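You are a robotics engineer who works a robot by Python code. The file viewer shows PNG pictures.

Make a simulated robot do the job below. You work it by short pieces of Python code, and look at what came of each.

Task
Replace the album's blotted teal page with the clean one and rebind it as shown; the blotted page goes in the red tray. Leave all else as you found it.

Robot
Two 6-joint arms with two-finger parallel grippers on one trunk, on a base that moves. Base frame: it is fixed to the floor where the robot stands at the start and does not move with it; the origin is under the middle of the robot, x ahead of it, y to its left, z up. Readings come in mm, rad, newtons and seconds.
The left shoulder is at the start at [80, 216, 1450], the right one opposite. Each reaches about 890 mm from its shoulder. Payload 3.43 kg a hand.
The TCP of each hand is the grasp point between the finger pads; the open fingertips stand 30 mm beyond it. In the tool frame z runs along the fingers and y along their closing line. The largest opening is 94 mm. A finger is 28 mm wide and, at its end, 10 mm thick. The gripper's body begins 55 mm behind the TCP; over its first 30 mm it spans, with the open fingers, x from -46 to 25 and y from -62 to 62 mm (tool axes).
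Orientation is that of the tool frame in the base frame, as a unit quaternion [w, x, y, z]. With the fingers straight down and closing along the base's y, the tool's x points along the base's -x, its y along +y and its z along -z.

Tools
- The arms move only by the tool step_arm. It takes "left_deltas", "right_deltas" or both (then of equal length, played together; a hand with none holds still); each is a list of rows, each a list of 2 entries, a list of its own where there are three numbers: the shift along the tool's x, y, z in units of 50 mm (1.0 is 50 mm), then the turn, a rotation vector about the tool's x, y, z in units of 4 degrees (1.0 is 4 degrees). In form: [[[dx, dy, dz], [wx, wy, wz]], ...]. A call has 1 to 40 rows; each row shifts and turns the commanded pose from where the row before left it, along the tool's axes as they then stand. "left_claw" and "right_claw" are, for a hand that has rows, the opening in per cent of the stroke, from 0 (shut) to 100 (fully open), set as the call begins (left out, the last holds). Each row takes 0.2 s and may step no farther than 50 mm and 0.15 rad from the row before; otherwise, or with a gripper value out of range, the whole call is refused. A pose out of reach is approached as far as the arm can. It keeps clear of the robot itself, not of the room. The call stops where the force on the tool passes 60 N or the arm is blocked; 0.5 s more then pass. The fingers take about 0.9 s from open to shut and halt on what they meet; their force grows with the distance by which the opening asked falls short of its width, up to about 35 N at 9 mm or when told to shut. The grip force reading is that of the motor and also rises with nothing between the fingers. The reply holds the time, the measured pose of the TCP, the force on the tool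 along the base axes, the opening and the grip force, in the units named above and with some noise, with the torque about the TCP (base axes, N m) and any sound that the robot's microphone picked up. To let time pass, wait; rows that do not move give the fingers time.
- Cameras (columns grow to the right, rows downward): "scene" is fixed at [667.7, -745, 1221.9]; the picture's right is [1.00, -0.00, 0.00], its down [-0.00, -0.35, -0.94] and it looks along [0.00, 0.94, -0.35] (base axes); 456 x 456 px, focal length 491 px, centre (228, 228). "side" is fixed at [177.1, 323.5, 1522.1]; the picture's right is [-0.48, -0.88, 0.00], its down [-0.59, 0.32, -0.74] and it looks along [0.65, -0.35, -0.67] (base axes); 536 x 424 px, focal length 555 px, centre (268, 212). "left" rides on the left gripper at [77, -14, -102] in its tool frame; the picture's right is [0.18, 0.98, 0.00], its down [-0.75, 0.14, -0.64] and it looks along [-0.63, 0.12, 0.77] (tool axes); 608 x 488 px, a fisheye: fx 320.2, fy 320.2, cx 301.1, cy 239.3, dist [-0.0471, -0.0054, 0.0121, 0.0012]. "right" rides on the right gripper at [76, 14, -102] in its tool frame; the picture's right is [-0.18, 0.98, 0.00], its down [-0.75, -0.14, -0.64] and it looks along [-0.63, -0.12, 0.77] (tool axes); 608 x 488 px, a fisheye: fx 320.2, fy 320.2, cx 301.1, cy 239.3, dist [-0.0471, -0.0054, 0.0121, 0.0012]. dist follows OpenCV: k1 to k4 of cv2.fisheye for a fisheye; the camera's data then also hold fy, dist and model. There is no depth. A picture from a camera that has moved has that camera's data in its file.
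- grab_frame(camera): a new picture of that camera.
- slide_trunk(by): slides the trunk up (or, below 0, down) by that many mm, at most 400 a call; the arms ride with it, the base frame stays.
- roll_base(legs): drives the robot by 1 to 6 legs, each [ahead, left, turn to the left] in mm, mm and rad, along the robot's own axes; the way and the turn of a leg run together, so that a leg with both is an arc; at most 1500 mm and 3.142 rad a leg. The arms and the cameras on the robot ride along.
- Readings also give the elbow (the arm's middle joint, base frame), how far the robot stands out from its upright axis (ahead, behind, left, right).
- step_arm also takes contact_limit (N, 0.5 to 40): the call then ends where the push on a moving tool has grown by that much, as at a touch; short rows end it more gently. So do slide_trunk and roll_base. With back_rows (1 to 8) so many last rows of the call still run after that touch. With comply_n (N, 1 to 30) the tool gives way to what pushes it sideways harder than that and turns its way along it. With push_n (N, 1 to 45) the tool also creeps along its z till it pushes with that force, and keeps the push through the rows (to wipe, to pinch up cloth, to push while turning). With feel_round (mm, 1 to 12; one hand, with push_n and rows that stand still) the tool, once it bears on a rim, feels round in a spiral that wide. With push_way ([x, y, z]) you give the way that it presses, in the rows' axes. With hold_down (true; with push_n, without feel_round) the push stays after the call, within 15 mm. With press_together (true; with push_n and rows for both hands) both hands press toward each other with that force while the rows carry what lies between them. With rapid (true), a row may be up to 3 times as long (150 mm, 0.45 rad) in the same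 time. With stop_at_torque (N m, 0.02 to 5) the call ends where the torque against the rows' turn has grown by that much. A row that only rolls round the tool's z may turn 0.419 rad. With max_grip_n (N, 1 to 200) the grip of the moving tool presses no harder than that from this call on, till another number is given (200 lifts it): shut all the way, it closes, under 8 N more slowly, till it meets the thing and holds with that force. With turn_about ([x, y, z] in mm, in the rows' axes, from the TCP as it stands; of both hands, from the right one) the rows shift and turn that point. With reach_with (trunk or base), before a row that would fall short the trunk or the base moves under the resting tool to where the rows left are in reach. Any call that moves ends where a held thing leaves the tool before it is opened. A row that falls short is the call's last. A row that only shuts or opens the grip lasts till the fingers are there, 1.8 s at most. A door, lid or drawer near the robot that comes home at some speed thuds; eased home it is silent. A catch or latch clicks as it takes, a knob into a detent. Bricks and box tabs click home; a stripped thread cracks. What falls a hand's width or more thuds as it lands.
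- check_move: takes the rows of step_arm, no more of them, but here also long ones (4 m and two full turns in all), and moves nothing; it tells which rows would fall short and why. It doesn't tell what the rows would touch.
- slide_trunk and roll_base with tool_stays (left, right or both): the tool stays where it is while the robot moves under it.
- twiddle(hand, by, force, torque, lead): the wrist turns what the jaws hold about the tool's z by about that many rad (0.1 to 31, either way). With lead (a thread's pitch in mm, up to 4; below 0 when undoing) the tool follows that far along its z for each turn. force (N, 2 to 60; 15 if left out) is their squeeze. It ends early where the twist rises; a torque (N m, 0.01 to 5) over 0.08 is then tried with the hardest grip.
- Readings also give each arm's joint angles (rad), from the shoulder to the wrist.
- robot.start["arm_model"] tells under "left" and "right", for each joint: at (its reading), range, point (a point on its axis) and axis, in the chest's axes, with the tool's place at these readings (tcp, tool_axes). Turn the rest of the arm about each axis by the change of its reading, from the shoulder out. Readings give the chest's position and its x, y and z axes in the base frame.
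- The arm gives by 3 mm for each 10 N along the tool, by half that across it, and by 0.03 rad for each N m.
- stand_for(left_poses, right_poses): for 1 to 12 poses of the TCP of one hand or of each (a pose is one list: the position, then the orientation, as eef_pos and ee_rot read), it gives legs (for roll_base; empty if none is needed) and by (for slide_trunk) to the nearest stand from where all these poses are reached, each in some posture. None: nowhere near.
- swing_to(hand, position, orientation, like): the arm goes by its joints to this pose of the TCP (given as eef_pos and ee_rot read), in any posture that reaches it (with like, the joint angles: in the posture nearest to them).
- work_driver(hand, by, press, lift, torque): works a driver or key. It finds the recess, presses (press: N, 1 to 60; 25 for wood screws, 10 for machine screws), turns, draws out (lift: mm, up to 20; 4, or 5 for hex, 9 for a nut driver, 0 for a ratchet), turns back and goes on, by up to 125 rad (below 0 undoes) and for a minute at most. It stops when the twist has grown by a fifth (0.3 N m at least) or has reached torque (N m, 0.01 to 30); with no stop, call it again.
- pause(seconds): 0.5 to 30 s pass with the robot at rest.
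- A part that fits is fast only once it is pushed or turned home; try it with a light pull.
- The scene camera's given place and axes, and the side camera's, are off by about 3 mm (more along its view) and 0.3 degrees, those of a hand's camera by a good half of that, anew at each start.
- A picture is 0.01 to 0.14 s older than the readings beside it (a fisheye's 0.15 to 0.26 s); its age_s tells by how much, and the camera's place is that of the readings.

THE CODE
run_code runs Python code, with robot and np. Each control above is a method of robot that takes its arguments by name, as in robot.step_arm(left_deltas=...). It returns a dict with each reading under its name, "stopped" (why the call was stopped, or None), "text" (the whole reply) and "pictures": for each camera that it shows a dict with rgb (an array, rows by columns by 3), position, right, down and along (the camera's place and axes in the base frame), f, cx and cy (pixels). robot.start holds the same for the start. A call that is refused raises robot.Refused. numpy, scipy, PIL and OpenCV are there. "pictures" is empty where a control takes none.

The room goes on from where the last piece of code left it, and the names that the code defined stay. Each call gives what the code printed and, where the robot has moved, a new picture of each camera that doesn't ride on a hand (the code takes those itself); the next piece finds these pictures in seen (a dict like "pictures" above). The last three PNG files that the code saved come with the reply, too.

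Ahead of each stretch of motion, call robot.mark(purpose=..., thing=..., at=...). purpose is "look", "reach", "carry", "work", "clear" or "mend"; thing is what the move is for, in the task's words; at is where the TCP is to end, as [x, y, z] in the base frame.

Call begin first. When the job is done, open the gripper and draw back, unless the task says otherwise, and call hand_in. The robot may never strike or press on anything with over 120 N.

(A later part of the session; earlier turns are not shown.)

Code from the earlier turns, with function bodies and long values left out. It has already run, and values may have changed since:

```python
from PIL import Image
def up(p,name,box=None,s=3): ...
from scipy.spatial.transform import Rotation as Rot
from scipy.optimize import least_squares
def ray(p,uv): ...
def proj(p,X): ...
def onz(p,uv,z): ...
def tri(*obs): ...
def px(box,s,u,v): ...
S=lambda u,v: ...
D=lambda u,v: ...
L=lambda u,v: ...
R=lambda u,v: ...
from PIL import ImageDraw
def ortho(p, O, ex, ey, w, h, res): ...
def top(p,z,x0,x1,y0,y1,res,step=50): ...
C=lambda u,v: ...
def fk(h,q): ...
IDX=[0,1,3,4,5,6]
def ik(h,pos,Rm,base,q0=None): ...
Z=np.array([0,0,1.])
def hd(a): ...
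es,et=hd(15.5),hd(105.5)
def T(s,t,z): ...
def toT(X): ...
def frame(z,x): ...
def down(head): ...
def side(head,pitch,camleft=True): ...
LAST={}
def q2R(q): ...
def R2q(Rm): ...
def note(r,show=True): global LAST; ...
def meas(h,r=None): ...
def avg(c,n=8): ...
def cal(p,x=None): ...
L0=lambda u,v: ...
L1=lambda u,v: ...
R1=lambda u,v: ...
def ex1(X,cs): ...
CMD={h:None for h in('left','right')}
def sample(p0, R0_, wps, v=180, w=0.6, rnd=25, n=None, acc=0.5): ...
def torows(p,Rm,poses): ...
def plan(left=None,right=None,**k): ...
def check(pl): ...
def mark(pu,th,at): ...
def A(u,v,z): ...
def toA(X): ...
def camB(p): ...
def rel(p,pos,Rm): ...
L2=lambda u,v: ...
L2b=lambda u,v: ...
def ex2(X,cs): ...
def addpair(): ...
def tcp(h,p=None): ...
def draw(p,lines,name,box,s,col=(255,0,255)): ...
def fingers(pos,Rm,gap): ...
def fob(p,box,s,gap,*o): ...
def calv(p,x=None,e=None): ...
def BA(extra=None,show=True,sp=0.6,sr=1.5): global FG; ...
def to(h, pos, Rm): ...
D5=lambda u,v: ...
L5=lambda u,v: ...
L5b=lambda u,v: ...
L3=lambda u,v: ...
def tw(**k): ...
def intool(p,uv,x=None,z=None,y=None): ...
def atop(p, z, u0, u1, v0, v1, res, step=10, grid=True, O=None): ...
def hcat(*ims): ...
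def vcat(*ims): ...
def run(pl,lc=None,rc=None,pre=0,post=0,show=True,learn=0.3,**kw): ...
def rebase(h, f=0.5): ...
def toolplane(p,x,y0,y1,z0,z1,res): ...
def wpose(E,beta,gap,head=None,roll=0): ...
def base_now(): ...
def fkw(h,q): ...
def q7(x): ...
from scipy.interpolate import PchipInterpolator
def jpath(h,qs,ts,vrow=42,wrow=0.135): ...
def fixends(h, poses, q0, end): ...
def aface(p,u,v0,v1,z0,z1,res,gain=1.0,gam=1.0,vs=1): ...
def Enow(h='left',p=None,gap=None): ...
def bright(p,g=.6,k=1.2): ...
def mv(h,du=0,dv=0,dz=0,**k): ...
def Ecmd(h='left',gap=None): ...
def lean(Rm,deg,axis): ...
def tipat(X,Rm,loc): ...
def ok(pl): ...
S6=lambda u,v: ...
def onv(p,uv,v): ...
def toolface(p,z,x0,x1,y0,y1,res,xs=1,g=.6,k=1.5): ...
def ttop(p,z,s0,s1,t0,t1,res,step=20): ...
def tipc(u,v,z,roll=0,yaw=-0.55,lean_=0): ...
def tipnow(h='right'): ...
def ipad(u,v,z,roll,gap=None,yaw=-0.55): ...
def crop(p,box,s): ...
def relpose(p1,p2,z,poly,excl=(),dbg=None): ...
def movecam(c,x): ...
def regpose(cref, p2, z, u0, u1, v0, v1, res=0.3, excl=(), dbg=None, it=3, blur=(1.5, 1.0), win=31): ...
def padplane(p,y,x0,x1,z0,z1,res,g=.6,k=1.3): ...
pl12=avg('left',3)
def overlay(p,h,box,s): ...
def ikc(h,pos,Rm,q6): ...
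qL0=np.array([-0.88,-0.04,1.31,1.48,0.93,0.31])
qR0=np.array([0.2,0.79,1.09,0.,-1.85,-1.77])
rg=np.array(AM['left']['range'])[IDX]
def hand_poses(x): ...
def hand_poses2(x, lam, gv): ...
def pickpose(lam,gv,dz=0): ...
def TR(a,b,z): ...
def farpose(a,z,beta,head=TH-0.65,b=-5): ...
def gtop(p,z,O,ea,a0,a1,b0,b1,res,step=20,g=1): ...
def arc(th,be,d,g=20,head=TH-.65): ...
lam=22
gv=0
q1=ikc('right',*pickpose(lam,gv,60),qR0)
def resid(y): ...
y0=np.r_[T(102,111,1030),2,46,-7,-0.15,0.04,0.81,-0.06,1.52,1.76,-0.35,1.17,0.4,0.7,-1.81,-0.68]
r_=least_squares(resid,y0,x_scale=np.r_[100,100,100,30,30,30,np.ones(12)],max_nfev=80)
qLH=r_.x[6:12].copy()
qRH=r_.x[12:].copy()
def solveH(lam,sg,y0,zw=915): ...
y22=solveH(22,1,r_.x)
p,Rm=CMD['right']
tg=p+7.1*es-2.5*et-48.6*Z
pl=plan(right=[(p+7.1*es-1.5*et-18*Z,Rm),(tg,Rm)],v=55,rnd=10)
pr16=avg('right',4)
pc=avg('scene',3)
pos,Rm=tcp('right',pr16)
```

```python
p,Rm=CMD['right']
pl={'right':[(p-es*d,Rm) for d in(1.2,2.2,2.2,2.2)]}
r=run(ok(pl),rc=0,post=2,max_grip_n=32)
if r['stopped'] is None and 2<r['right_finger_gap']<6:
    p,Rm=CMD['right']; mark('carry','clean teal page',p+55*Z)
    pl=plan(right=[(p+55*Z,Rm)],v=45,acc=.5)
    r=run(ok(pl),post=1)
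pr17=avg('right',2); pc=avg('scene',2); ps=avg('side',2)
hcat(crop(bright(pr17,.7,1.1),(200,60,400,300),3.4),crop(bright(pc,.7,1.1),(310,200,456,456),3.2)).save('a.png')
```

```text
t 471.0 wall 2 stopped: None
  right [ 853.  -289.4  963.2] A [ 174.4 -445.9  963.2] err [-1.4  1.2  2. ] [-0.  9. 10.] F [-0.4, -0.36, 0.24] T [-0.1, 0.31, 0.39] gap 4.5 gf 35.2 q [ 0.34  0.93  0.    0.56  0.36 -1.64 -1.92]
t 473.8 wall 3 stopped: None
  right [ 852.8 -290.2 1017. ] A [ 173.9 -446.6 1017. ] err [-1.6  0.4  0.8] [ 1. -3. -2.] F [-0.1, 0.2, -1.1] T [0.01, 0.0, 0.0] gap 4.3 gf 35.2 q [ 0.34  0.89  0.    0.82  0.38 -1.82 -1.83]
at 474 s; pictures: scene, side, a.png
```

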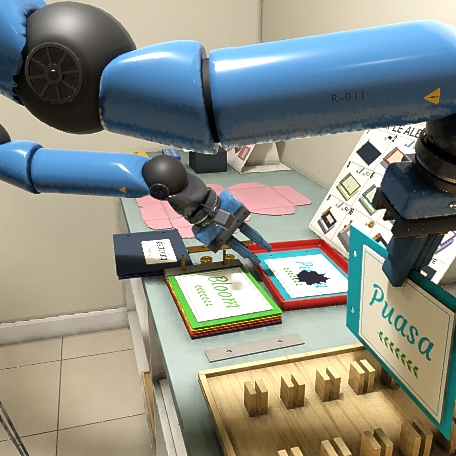

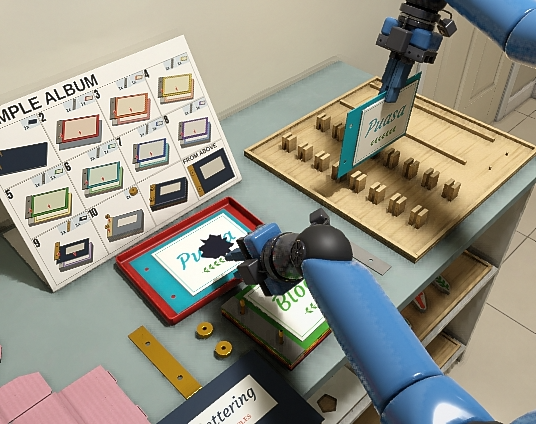

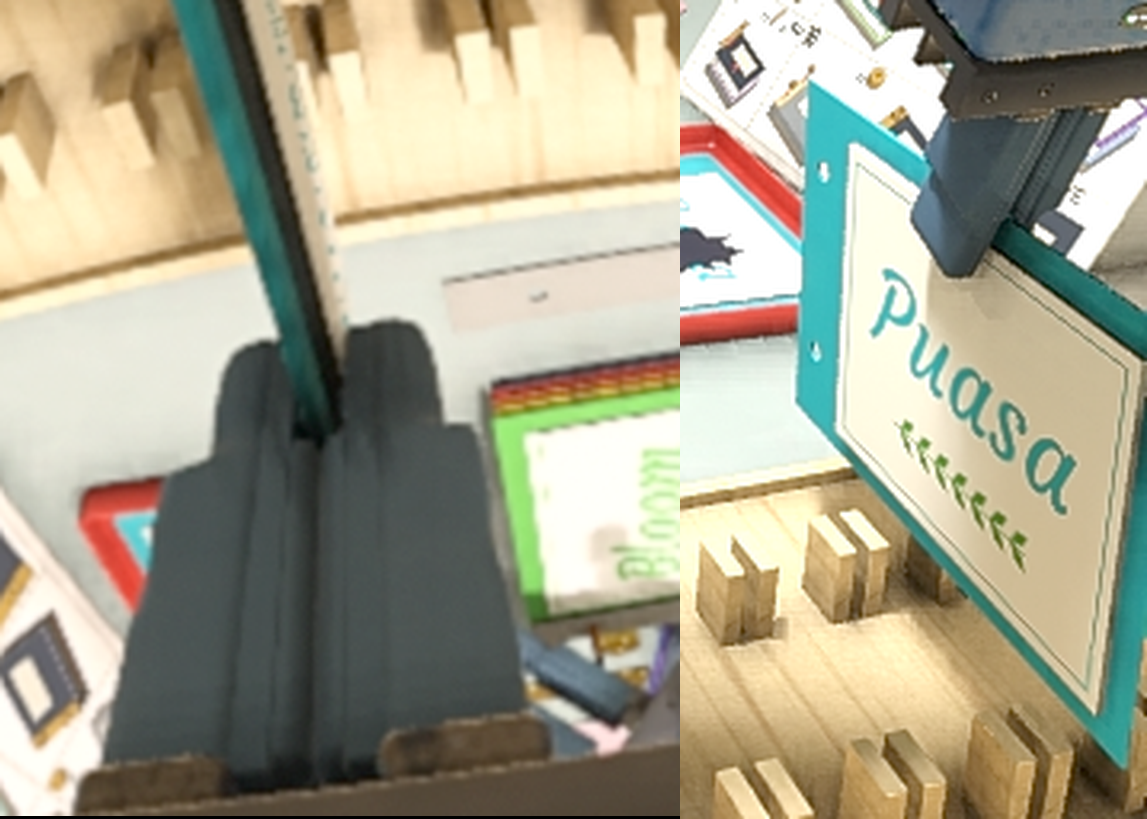

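```python
from scipy.ndimage import map_coordinates
# page model: x from spine to free edge, y from bottom edge up, z out of the face (board back z=0)
def pedges(front=True):
    zb=1.5; zc=4.3
    Bd=[(0,0,zb),(210,0,zb),(210,146,zb),(0,146,zb)]; Cd=[(38.5,10,zc),(200.5,10,zc),(200.5,136,zc),(38.5,136,zc)]
    return [np.array(Bd,float),np.array(Cd,float)]
def drawpage(c,O,Rp,box,s,g=.7,k=1.1):
    im=crop(bright(c,g,k),box,s); d=ImageDraw.Draw(im)
    P=lambda l:tuple((np.array(proj(c,O+Rp@np.array(l,float)))-box[:2]+.5)*s)
    for poly in pedges():
        for a,b in zip(poly,np.roll(poly,-1,0)):
            for f in np.linspace(0,1,15):
                x,y=P(a*(1-f)+b*f); d.ellipse([x-1,y-1,x+1,y+1],fill=(255,0,0))
    for hy in(33,113):
        x,y=P((14,hy,1.5)); d.ellipse([x-1.5,y-1.5,x+1.5,y+1.5],fill=(255,0,0))
    return im
Rp0=np.array([-et,Z,-es]).T; O0=T(236.5,-247,808.5+55)
bs=(328,62,432,192); bc=(336,216,456,446)
hcat(drawpage(cal(ps),O0,Rp0,bs,8),drawpage(cal(pc),O0,Rp0,bc,4.5)).save('a.png')
```

```text
at 474 s; pictures: a.png
```

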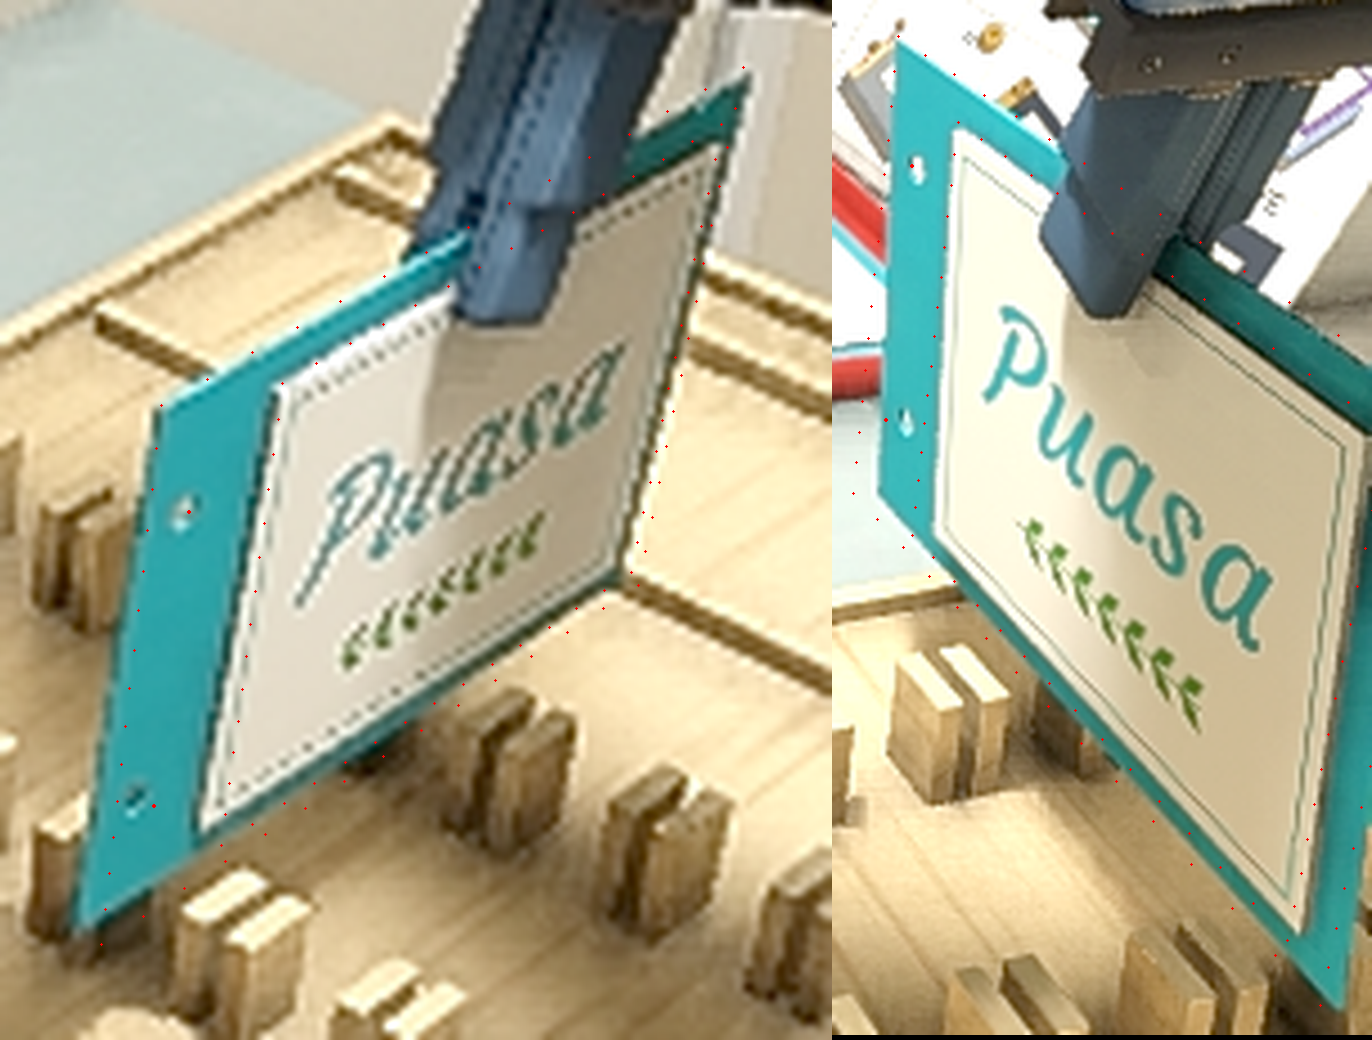

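```python
def fitpage(obs,O,Rp):
    f=lambda x:np.concatenate([np.array(proj(c,O+x[:3]+Rot.from_rotvec(x[3:]/100).as_matrix()@Rp@np.array(l,float)))-uv for c,l,uv in obs])
    r=least_squares(f,np.zeros(6),loss='soft_l1',f_scale=.5); print('res',np.abs(r.fun).mean().round(2),np.abs(r.fun).max().round(2))
    return O+r.x[:3],Rot.from_rotvec(r.x[3:]/100).as_matrix()@Rp
S=lambda x,y:px(bs,8,x,y); C=lambda x,y:px(bc,4.5,x-832,y); cs=cal(ps); cc=cal(pc)
obs=[(cs,(0,146,.8),S(156,410)),(cs,(0,0,1),S(77,932)),(cs,(210,146,.8),S(751,74)),(cs,(14,113,.8),S(181,513)),(cs,(14,33,.8),S(136,801)),(cs,(38.5,10,4.3),S(204,832)),(cs,(38.5,136,4.3),S(283,392)),(cs,(200.5,136,4.3),S(724,143)),
(cc,(0,146,1),C(897,40)),(cc,(0,0,1.5),C(879,493)),(cc,(210,0,1),C(1341,1012)),(cc,(14,113,.8),C(918,169)),(cc,(14,33,.8),C(907,423)),(cc,(38.5,136,4.3),C(953,128)),(cc,(38.5,10,4.3),C(933,531)),(cc,(200.5,10,4.3),C(1299,935)),(cc,(200.5,136,4.3),C(1365,437))]
Op,Rp=fitpage(obs,O0,Rp0)
pos,Rm=tcp('right',pr17); print(pos,meas('right')[0],CMD['right'][0])
pos=(pos+meas('right')[0])/2
PG_R=(Rm.T@(Op-pos),Rm.T@Rp); print(PG_R)
print('tip in page',Rp.T@(pos+Rm@[0,0,30]-Op),'rot vs nominal',np.degrees(Rp0.T@Rot.from_matrix(Rp@Rp0.T).as_rotvec()))
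hcat(drawpage(cs,Op,Rp,bs,8),drawpage(cc,Op,Rp,bc,4.5)).save('a.png')
drawpage(cal(pr17),Op,Rp,(220,0,360,220),5).save('b.png')
```

```text
res 0.43 1.73
[ 853.553 -290.35  1018.869] [ 852.8 -290.2 1017. ] [ 854.363 -290.626 1016.216]
(array([-51.412, -10.103, 188.935]), array([[ 0.925, -0.38 ,  0.004],
       [ 0.019,  0.056,  0.998],
       [-0.38 , -0.923,  0.059]]))
tip in page [108.122 127.728   0.891] rot vs nominal [ 3.352 -1.218  0.292]
at 474 s; pictures: a.png, b.png
```

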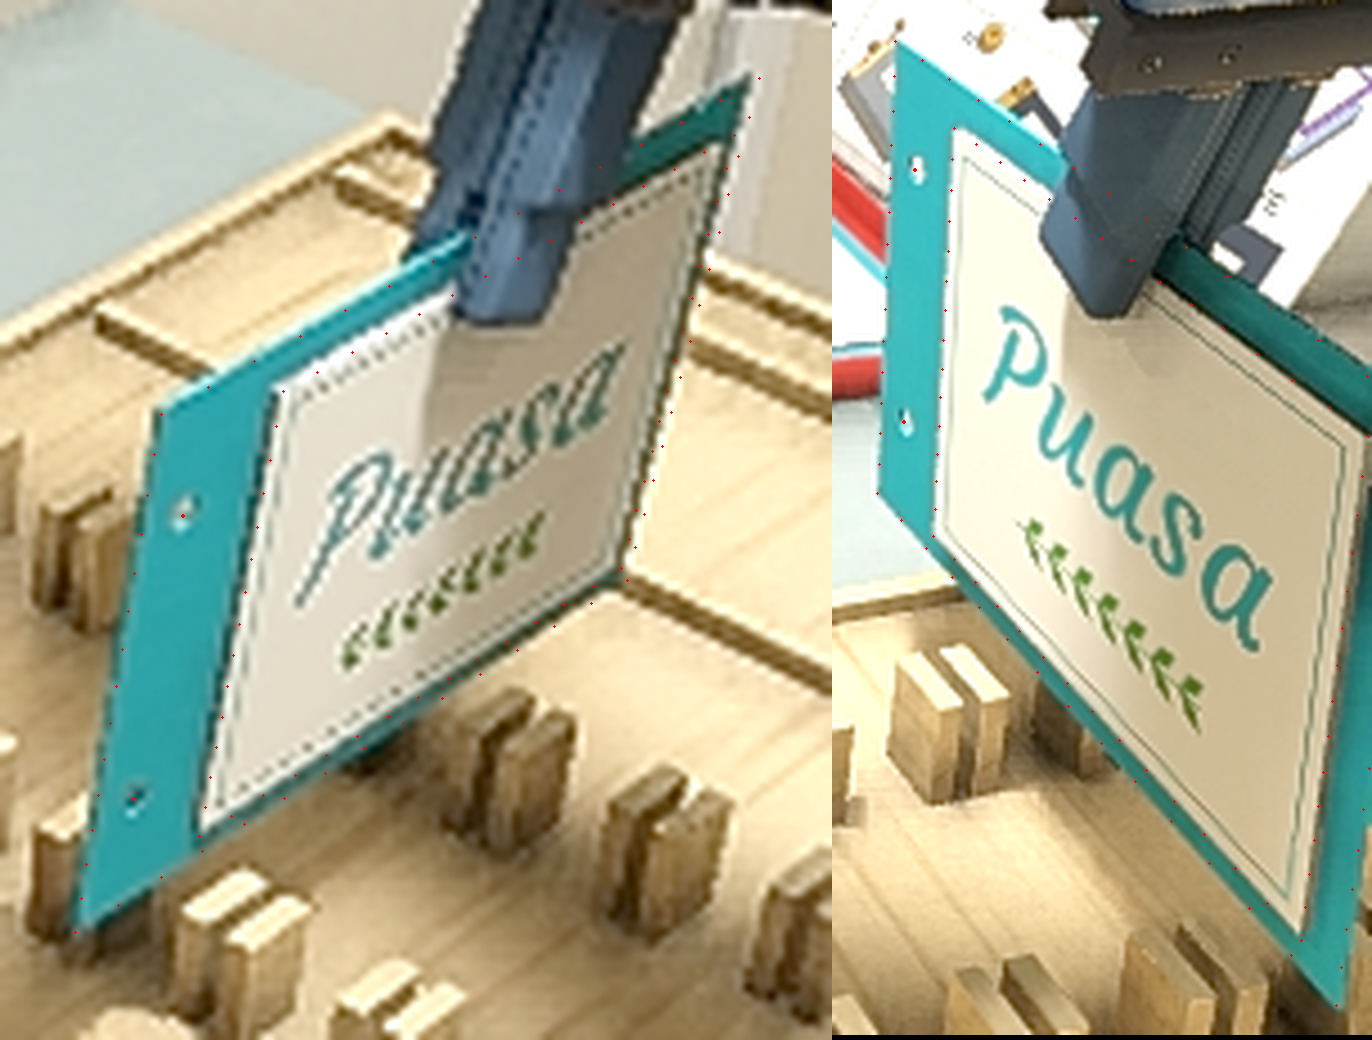

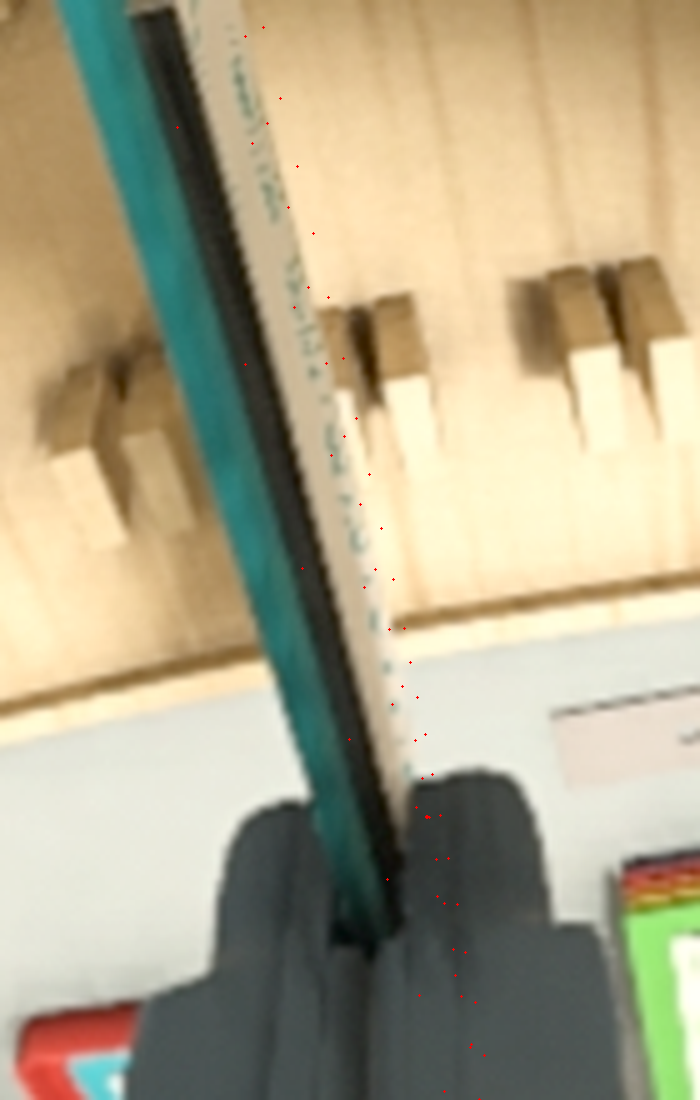

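```python
PG_R=(PG_R[0]+np.array([0,-1.3,0]),PG_R[1])
RLP=np.array([[1,0,0],[0,0,-1],[0,1,0]],float)   # page axes in the left tool frame
PG_L=(np.array([-109.5,2.1,8.]),RLP)
def page_of(pose,PG): return pose[0]+pose[1]@PG[0],pose[1]@PG[1]
def tool_for(page,PG): Rt=page[1]@PG[1].T; return page[0]-Rt@PG[0],Rt
HX=y22[:6].copy(); HX[2]+=8
(pL,RL),_=hand_poses2(HX,22,0); HL_POSE=(pL,RL); PGH=page_of(HL_POSE,PG_L); HR_POSE=tool_for(PGH,PG_R)
preL=(pL-18*RL[:,2],RL); preR=(HR_POSE[0]+22*RL[:,2],HR_POSE[1])
for nm_,h,P_,q in(('HL','left',HL_POSE,y22[6:12]),('preL','left',preL,y22[6:12]),('HR','right',HR_POSE,y22[12:]),('preR','right',preR,y22[12:])): print(nm_,ikc(h,*P_,q))
qLa=np.array(LAST['left_joint angles'])[IDX]; qRa=np.array(LAST['right_joint angles'])[IDX]
qLb=ikc('left',*preL,y22[6:12]); qRb=ikc('right',*preR,y22[12:])
qLm=(qLa+qLb)/2+np.array([-.12,-.12,.25,0,-.25,0])
qL1=qLa+np.array([-.02,-.07,.16,-.3,-.12,.3])
def jpath2(h,qs,ts,N,ra=2.5):
    f=PchipInterpolator(ts,np.array(qs)); k=np.arange(N)+.5; vel=np.minimum(1,np.minimum(k,N-k)/ra); s=np.cumsum(vel)/vel.sum()
    Q=[f(t) for t in s]; return [fkw(h,q7(q))[:2] for q in Q],Q
N=26
PL,QL=jpath2('left',[qLa,qL1,qLm,qLb],[0,.13,.5,1],N); PL=fixends('left',PL,qLa,preL)
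qRm=(qRa+qRb)/2+np.array([0.03,0.0,.17,0.05,0,0])
PR,QR=jpath2('right',[qRa,qRm,qRb],[0,.5,1],N); PR=fixends('right',PR,qRa,preR)
def pgdist(pg,X):
    l=pg[1].T@(X-pg[0]); return np.linalg.norm(l-np.clip(l,[0,0,0],[210,146,4.3]))
for a,b,ql,qr in zip(PL,PR,QL,QR):
    pg=page_of(b,PG_R); cor=np.array([toT(pg[0]+pg[1]@[x,y,0]) for x in(0,210) for y in(0,146)])
    pts=[a[0]+a[1]@[x,y,z] for x in(-14,14) for y in(-22,22) for z in(30,-10,-55)]+[a[0]+a[1]@[77,-14,-102]]
    print('Ltip',toT(a[0]+a[1]@[0,0,30]).round(0),'Lwr',toT(fkw('left',q7(ql))[2][5]).round(0),'Lcam',toT(pts[-1]).round(0),'pg zmin',cor[:,2].min().round(0),'smax',cor[:,0].max().round(0),'d',round(min(pgdist(pg,x) for x in pts)),qr.round(2))
pl={'left':PL,'right':PR}; check(pl)
```

```text
HL [-0.02  0.26  0.98 -0.29  1.35  2.03]
preL [-0.01  0.26  0.94 -0.3   1.41  2.03]
HR None
preR None
Traceback (most recent call last):
  File "code112", line 19, in <module>
    qRm=(qRa+qRb)/2+np.array([0.03,0.0,.17,0.05,0,0])
         ~~~^~~~
TypeError: unsupported operand type(s) for +: 'float' and 'NoneType'
at 474 s; pictures: none, as the robot has not moved
```

```python
def Hposes(x,dl=0,dr=0):
    (pL,RL),_=hand_poses2(x,22,0); pR,RR=tool_for(page_of((pL,RL),PG_L),PG_R)
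    return (pL-dl*RL[:,2],RL),(pR+dr*RL[:,2],RR)
def resid(y):
    x=y[:6]; qL=y[6:12]; qR=y[12:]
    (pL,RL),(pR,RR)=Hposes(x,18,22)
    a,b,pt=fkw('left',q7(qL)); c,d,_=fkw('right',q7(qR))
    mar=lambda q:np.maximum(0,np.maximum(rg[:,0]+np.array([.25,.25,.4,.25,.17,.25])-q,q-rg[:,1]+.2))
    W=np.array([1.5,1.5,1.5,1,1,.7])
    return np.r_[a-pL,200*Rot.from_matrix(b.T@RL).as_rotvec(),c-pR,200*Rot.from_matrix(d.T@RR).as_rotvec(),W*(qL-qL0)*2,W*(qR-qRa)*2,80*mar(qL),80*mar(qR),x[5]/8,.5*max(0,912-pt[5][2])]
r_=least_squares(resid,y22,x_scale=np.r_[100,100,100,30,30,30,np.ones(12)],max_nfev=80); yH=r_.x
print(round(r_.cost,1),toT(yH[:3]).round(0),yH[3:6].round(0),yH[6:12].round(2),yH[12:].round(2))
HX=yH[:6]; HL_POSE,HR_POSE=Hposes(HX); preL,preR=Hposes(HX,18,22)
for nm_,h,P_,q in(('HL','left',HL_POSE,yH[6:12]),('preL','left',preL,yH[6:12]),('HR','right',HR_POSE,yH[12:]),('preR','right',preR,yH[12:])): print(nm_,ikc(h,*P_,q))
qLb=yH[6:12]; qRb=yH[12:]
qLm=(qLa+qLb)/2+np.array([-.12,-.12,.25,0,-.25,0])
N=26
PL,QL=jpath2('left',[qLa,qL1,qLm,qLb],[0,.13,.5,1],N); PL=fixends('left',PL,qLa,preL)
qRm=(qRa+qRb)/2+np.array([0.03,0.0,.17,0.05,0,0])
PR,QR=jpath2('right',[qRa,qRm,qRb],[0,.5,1],N); PR=fixends('right',PR,qRa,preR)
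def pgdist(pg,X):
    l=pg[1].T@(X-pg[0]); return np.linalg.norm(l-np.clip(l,[0,0,0],[210,146,4.3]))
def report(PL,PR,QL,QR):
  for a,b,ql,qr in zip(PL,PR,QL,QR):
    pg=page_of(b,PG_R); cor=np.array([toT(pg[0]+pg[1]@[x,y,0]) for x in(0,210) for y in(0,146)])
    pts=[a[0]+a[1]@[x,y,z] for x in(-14,14) for y in(-22,22) for z in(30,-10,-55)]+[a[0]+a[1]@[77,-14,-102]]
    print('Ltip',toT(a[0]+a[1]@[0,0,30]).round(0),'Lwr',toT(fkw('left',q7(ql))[2][5]).round(0),'Lcam',toT(pts[-1]).round(0),'pg zmin',cor[:,2].min().round(0),'smax',cor[:,0].max().round(0),'d',round(min(pgdist(pg,x) for x in pts)))
report(PL,PR,QL,QR)
pl={'left':PL,'right':PR}; check(pl)
```

```text
20.2 [ 207.   88. 1157.] [-20.  54.   1.] [-0.01  0.27  0.93 -0.35  1.41  2.12] [-0.21  1.34  0.43  0.81 -1.84 -0.43]
HL [-0.03  0.28  0.97 -0.34  1.36  2.12]
preL [-0.01  0.27  0.93 -0.35  1.41  2.12]
HR [-0.23  1.24  0.59  0.82 -1.87 -0.38]
preR [-0.21  1.35  0.43  0.81 -1.84 -0.44]
Ltip [222.  24. 858.] Lwr [  44.   27. 1014.] Lcam [130. -51. 955.] pg zmin 864.0 smax 249.0 d 223
Ltip [227.  24. 878.] Lwr [  39.   27. 1020.] Lcam [129. -51. 969.] pg zmin 871.0 smax 258.0 d 220
Ltip [233.  26. 909.] Lwr [  30.   27. 1029.] Lcam [127. -49. 990.] pg zmin 883.0 smax 272.0 d 218
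Ltip [235.  33. 930.] Lwr [  24.   28. 1033.] Lcam [ 126.  -45. 1004.] pg zmin 895.0 smax 284.0 d 218
Ltip [237.  47. 937.] Lwr [  22.   30. 1031.] Lcam [ 129.  -38. 1006.] pg zmin 907.0 smax 296.0 d 219
Ltip [238.  64. 944.] Lwr [  20.   32. 1027.] Lcam [ 133.  -28. 1007.] pg zmin 920.0 smax 306.0 d 219
Ltip [239.  83. 953.] Lwr [  19.   36. 1022.] Lcam [ 137.  -16. 1009.] pg zmin 932.0 smax 316.0 d 220
Ltip [239. 103. 963.] Lwr [  19.   40. 1017.] Lcam [ 140.   -3. 1013.] pg zmin 944.0 smax 324.0 d 220
Ltip [238. 123. 976.] Lwr [  19.   46. 1011.] Lcam [ 143.   10. 1017.] pg zmin 957.0 smax 331.0 d 221
Ltip [236. 140. 991.] Lwr [  20.   51. 1005.] Lcam [ 144.   22. 1023.] pg zmin 969.0 smax 337.0 d 221
Ltip [ 233.  155. 1007.] Lwr [ 20.  57. 999.] Lcam [ 143.   33. 1029.] pg zmin 982.0 smax 342.0 d 221
Ltip [ 230.  166. 1024.] Lwr [ 21.  64. 994.] Lcam [ 140.   42. 1036.] pg zmin 995.0 smax 346.0 d 222
Ltip [ 226.  173. 1040.] Lwr [ 22.  70. 988.] Lcam [ 137.   48. 1042.] pg zmin 1008.0 smax 349.0 d 220
Ltip [ 221.  178. 1056.] Lwr [ 23.  76. 982.] Lcam [ 132.   53. 1047.] pg zmin 1020.0 smax 353.0 d 209
Ltip [ 216.  180. 1071.] Lwr [ 25.  83. 976.] Lcam [ 127.   57. 1051.] pg zmin 1031.0 smax 355.0 d 195
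Ltip [ 212.  180. 1085.] Lwr [ 28.  91. 970.] Lcam [ 121.   60. 1054.] pg zmin 1040.0 smax 356.0 d 179
Ltip [ 207.  178. 1097.] Lwr [ 31.  99. 964.] Lcam [ 115.   63. 1054.] pg zmin 1049.0 smax 356.0 d 161
Ltip [ 203.  174. 1107.] Lwr [ 35. 108. 957.] Lcam [ 108.   65. 1054.] pg zmin 1057.0 smax 355.0 d 142
Ltip [ 198.  167. 1115.] Lwr [ 39. 118. 950.] Lcam [ 101.   67. 1050.] pg zmin 1065.0 smax 353.0 d 123
Ltip [ 194.  159. 1120.] Lwr [ 43. 129. 944.] Lcam [  94.   70. 1046.] pg zmin 1073.0 smax 350.0 d 104
Ltip [ 190.  150. 1122.] Lwr [ 47. 141. 937.] Lcam [  87.   73. 1039.] pg zmin 1080.0 smax 345.0 d 83
Ltip [ 186.  140. 1121.] Lwr [ 50. 153. 930.] Lcam [  79.   77. 1030.] pg zmin 1088.0 smax 340.0 d 60
Ltip [ 182.  129. 1117.] Lwr [ 54. 166. 924.] Lcam [  71.   83. 1021.] pg zmin 1097.0 smax 332.0 d 35
Ltip [ 177.  119. 1109.] Lwr [ 57. 180. 917.] Lcam [  63.   91. 1011.] pg zmin 1106.0 smax 324.0 d 19
Ltip [ 174.  113. 1103.] Lwr [ 59. 189. 913.] Lcam [  58.   97. 1004.] pg zmin 1111.0 smax 318.0 d 23
Ltip [ 173.  112. 1101.] Lwr [ 59. 192. 912.] Lcam [  56.  100. 1002.] pg zmin 1113.0 smax 316.0 d 27
every row is in reach
at 474 s; pictures: scene, side
```

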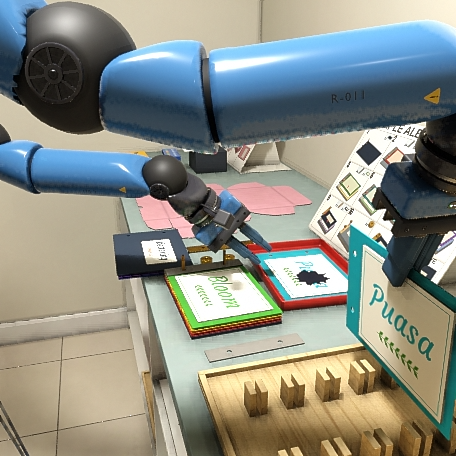

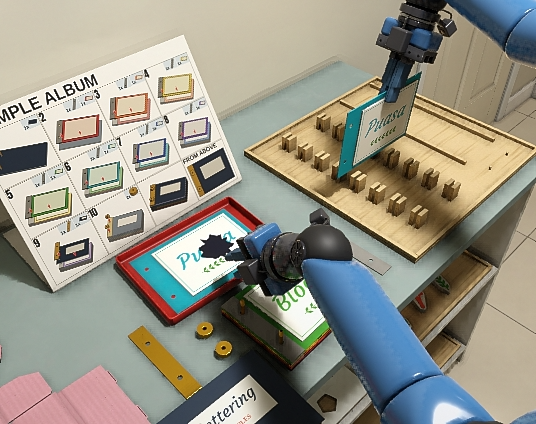

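```python
mark('carry','clean teal page, to the left hand',preR[0])
r=run(ok(pl),lc=24,post=2); GAP=24
pl16=avg('left',4); pr18=avg('right',2); ps=avg('side',2); pc=avg('scene',2)
Op,Rp=page_of(tcp('right',pr18),PG_R)
drawpage(cal(pl16),Op,Rp,(150,0,450,300),3.4,g=.8,k=1).save('l.png')
hcat(drawpage(cal(ps),Op,Rp,(0,0,330,330),2.4),drawpage(cal(pc),Op,Rp,(100,0,400,250),2.7)).save('a.png')
```

```text
t 479.5 wall 9 stopped: None
  left [ 651.9  162.3 1077.4] A [ 130.    46.6 1077.4] err [1.4 2.5 0.6] [-0.  2.  1.] F [-0.13, -0.15, -0.18] T [0.0, -0.02, -0.02] gap 24.3 gf 0.1 q [-0.01  0.27  0.    0.94 -0.35  1.4   2.13]
  right [ 760.2  107.9 1238.3] A [ 214.9  -39.9 1238.3] err [-2.1 -1.4 -1.2] [ 2. -3.  3.] F [-0.16, 0.05, -0.78] T [0.01, -0.04, -0.01] gap 4.3 gf 35.5 q [-0.21  1.32  0.    0.49  0.82 -1.86 -0.41]
at 480 s; pictures: scene, side, l.png, a.png
```

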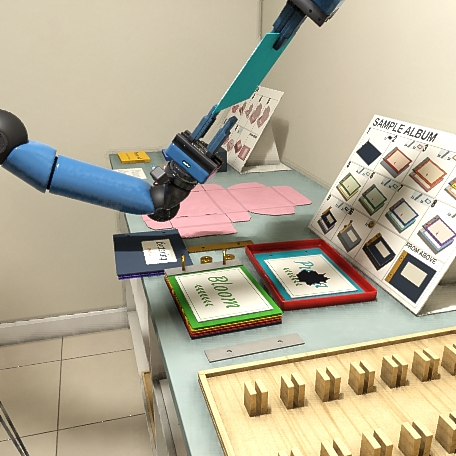

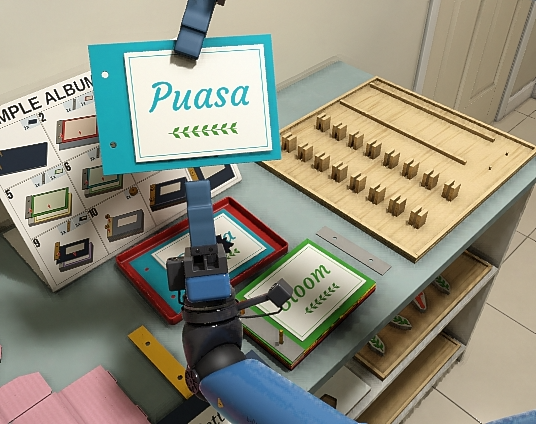

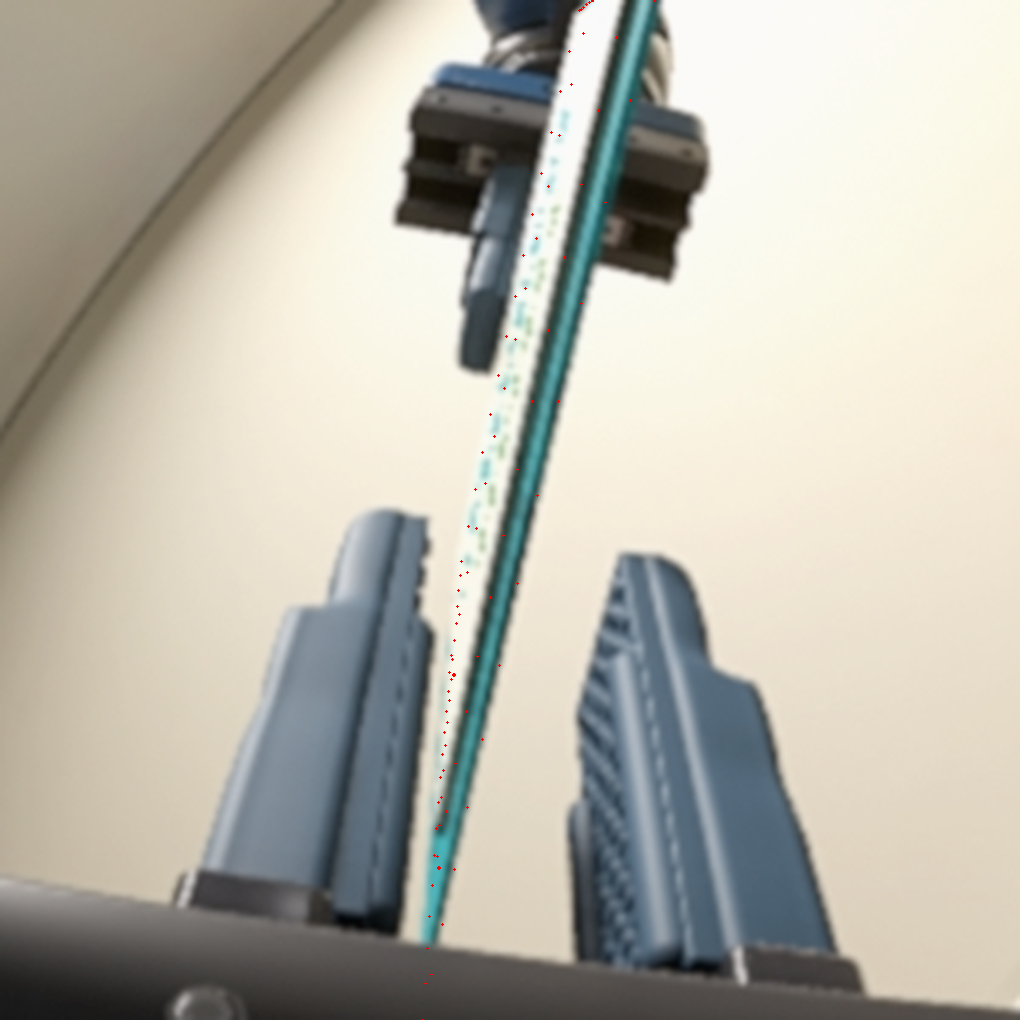

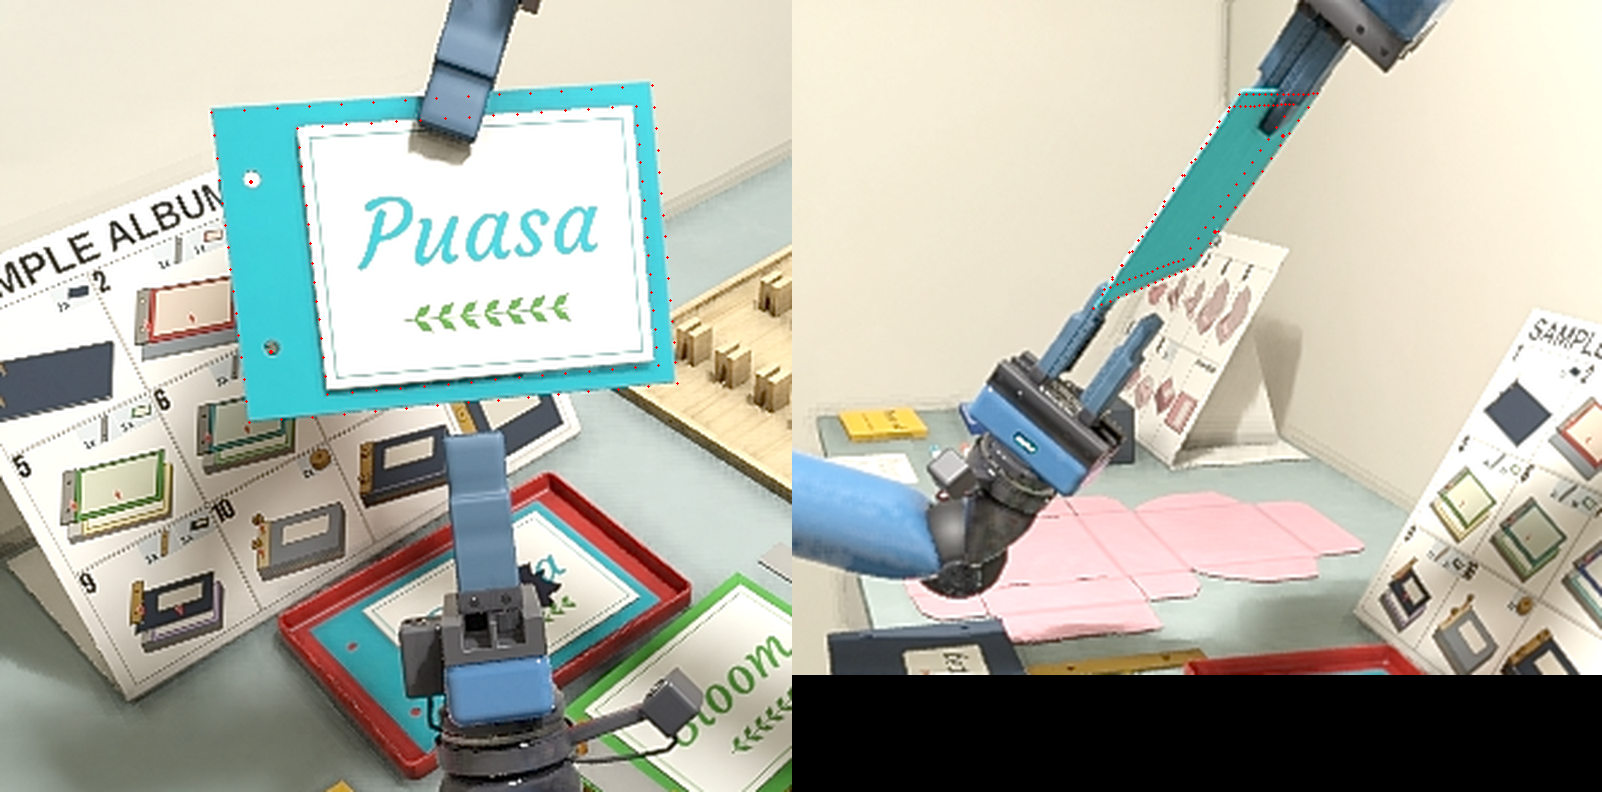

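```python
posL,RmL=tcp('left',pl16)
print('page in left tool',RmL.T@(Op-posL), np.degrees(Rot.from_matrix(RmL.T@Rp@RLP.T).as_rotvec()))
print('grip point (109.5,22,2.1) in tool',RmL.T@(Op+Rp@[109.5,22,2.1]-posL))
def pageortho(c,O,Rp,z,x0,x1,y0,y1,res,step=10,g=1):
    arr=ortho(c,O+Rp@[x0,y1,z],Rp[:,0],-Rp[:,1],x1-x0,y1-y0,res); im=Image.fromarray((np.clip((arr/255.)**g,0,1)*255).astype(np.uint8)); d=ImageDraw.Draw(im)
    for y in np.arange(np.ceil(y0/step)*step,y1+.1,step):
        Y=(y1-y)/res; d.text((2,Y-5),str(int(y)),fill=(255,0,255))
        for x in np.arange(np.ceil(x0/step)*step,x1+.1,step):
            X=(x-x0)/res; d.line([(X-3,Y),(X+3,Y)],fill=(255,0,255)); d.line([(X,Y-3),(X,Y+3)],fill=(255,0,255))
    for x in np.arange(np.ceil(x0/step)*step,x1+.1,step): d.text(((x-x0)/res-8,2),str(int(x)),fill=(255,0,255))
    return im
ps=avg('side',3)
vcat(pageortho(cal(ps),Op,Rp,1.5,-10,220,-12,156,0.2),pageortho(cal(ps),Op,Rp,21,-10,220,-50,0,0.2)).save('a.png')
print('left tip in page',Rp.T@(posL+RmL@[0,-20,30]-Op))
```

```text
page in left tool [-106.264    2.412   44.657] [0.263 0.188 0.365]
grip point (109.5,22,2.1) in tool [ 3.319  0.91  66.29 ]
left tip in page [106.167 -14.204  23.155]
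at 480 s; pictures: a.png
```

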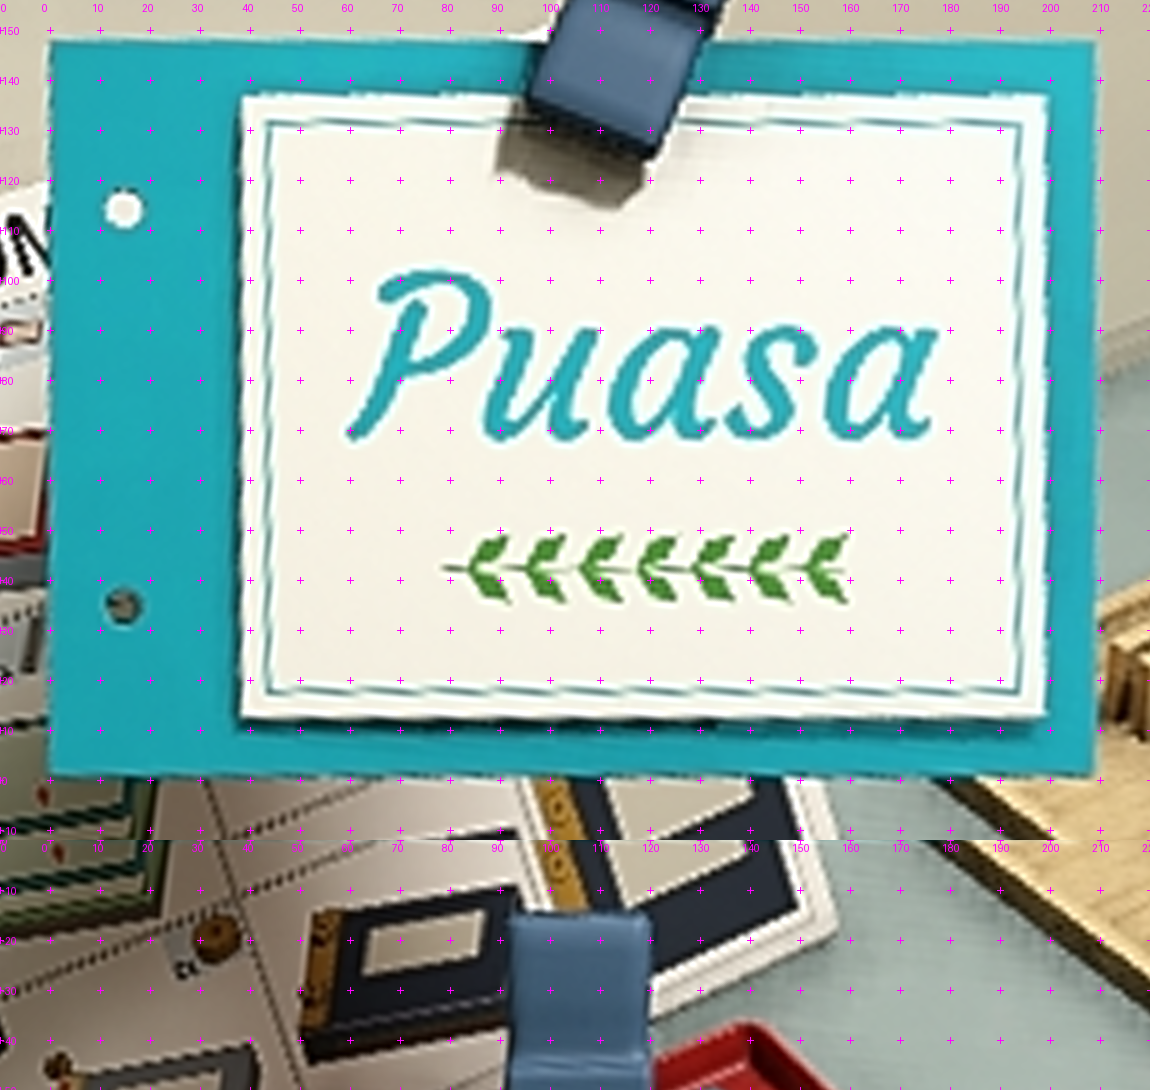

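```python
p,Rm=CMD['left']; zL=Rm[:,2]
tl=(p+Rm@[3.5,0.7,16],Rm); tr=(CMD['right'][0]-22*zL,CMD['right'][1])
mark('reach','clean teal page (take it over)',tl[0])
pl=plan(left=[tl],right=[tr],v=25,acc=.5)
r=run(ok(pl),post=2)
pl17=avg('left',3); pr19=avg('right',2); ps=avg('side',2)
Op,Rp=page_of(tcp('right',pr19),PG_R); posL,RmL=tcp('left',pl17)
print('grip point (109.5,22,2.1) in tool',RmL.T@(Op+Rp@[109.5,22,2.1]-posL))
drawpage(cal(pl17),Op,Rp,(230,80,400,280),5,g=.8,k=1).save('l.png')
vcat(pageortho(cal(ps),Op,Rp,1.5,-10,220,-12,56,0.2),pageortho(cal(ps),Op,Rp,21,-10,220,-20,40,0.2)).save('a.png')
```

```text
t 481.4 wall 3 stopped: None
  left [ 658.7  154.6 1091.3] A [ 133.9   37.1 1091.3] err [-0.1  1.5  2. ] [-0.  2.  1.] F [0.53, 0.03, -0.19] T [0.03, -0.02, 0.01] gap 24.3 gf 0.1 q [-0.03  0.27  0.    0.99 -0.34  1.35  2.12]
  right [ 749.2  114.7 1223.7] A [ 206.7  -29.9 1223.7] err [-0.8  1.   1.9] [ 2. -3.  3.] F [-0.25, 0.32, -0.57] T [-0.03, -0.03, -0.01] gap 4.3 gf 35.4 q [-0.23  1.24  0.    0.61  0.82 -1.88 -0.37]
grip point (109.5,22,2.1) in tool [-3.895 -3.711 31.559]
at 481 s; pictures: scene, side, l.png, a.png
```

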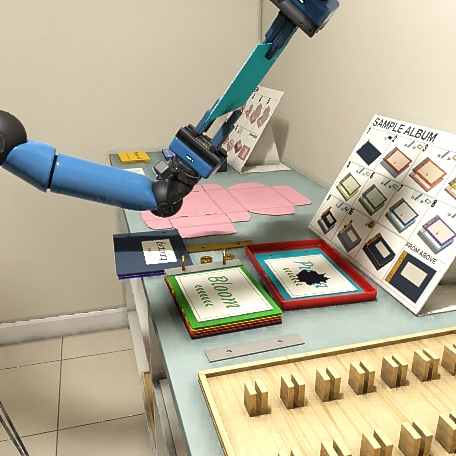

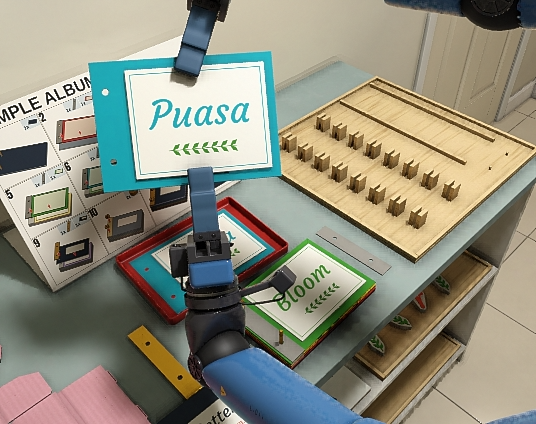

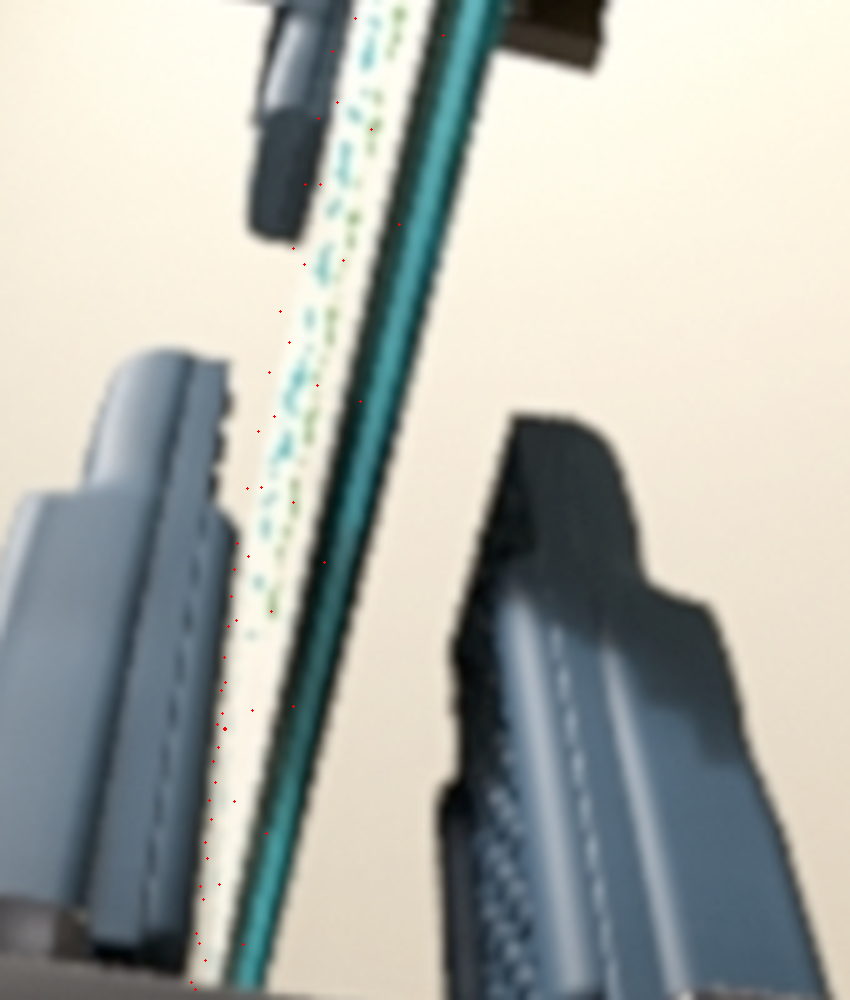

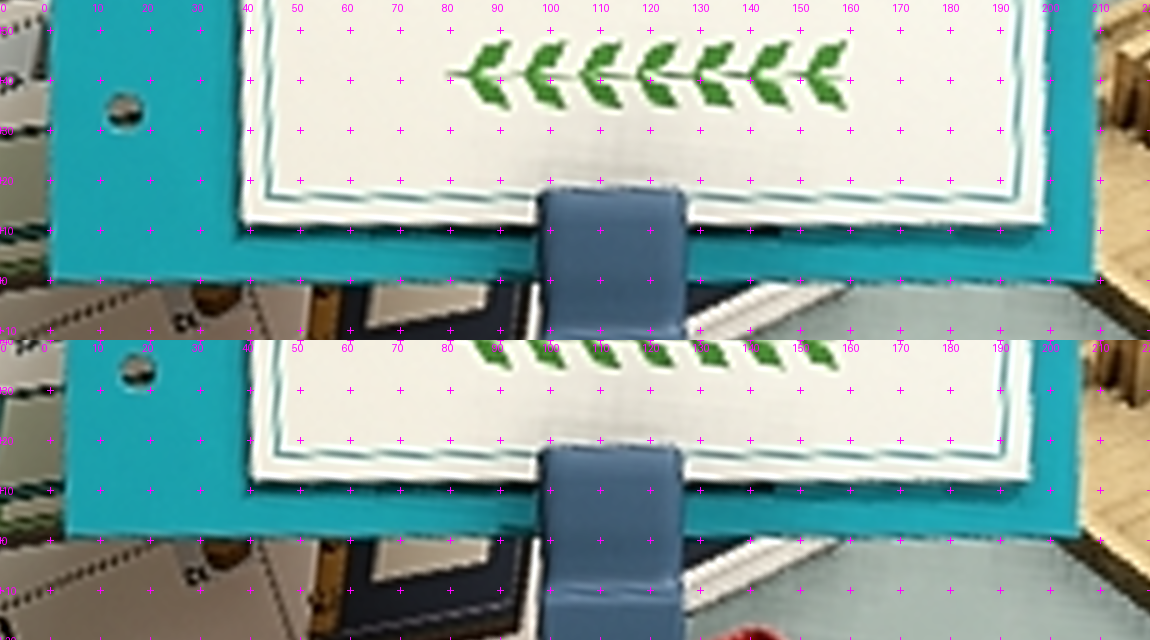

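```python
vcat(toolface(pl17,10.7,-60,60,-16,16,0.06,xs=2,g=.7,k=1.1),toolface(pl12,9,-60,60,-10,10,0.06,xs=2,g=.7,k=1.1)).save('a.png')
```

```text
at 481 s; pictures: a.png
```

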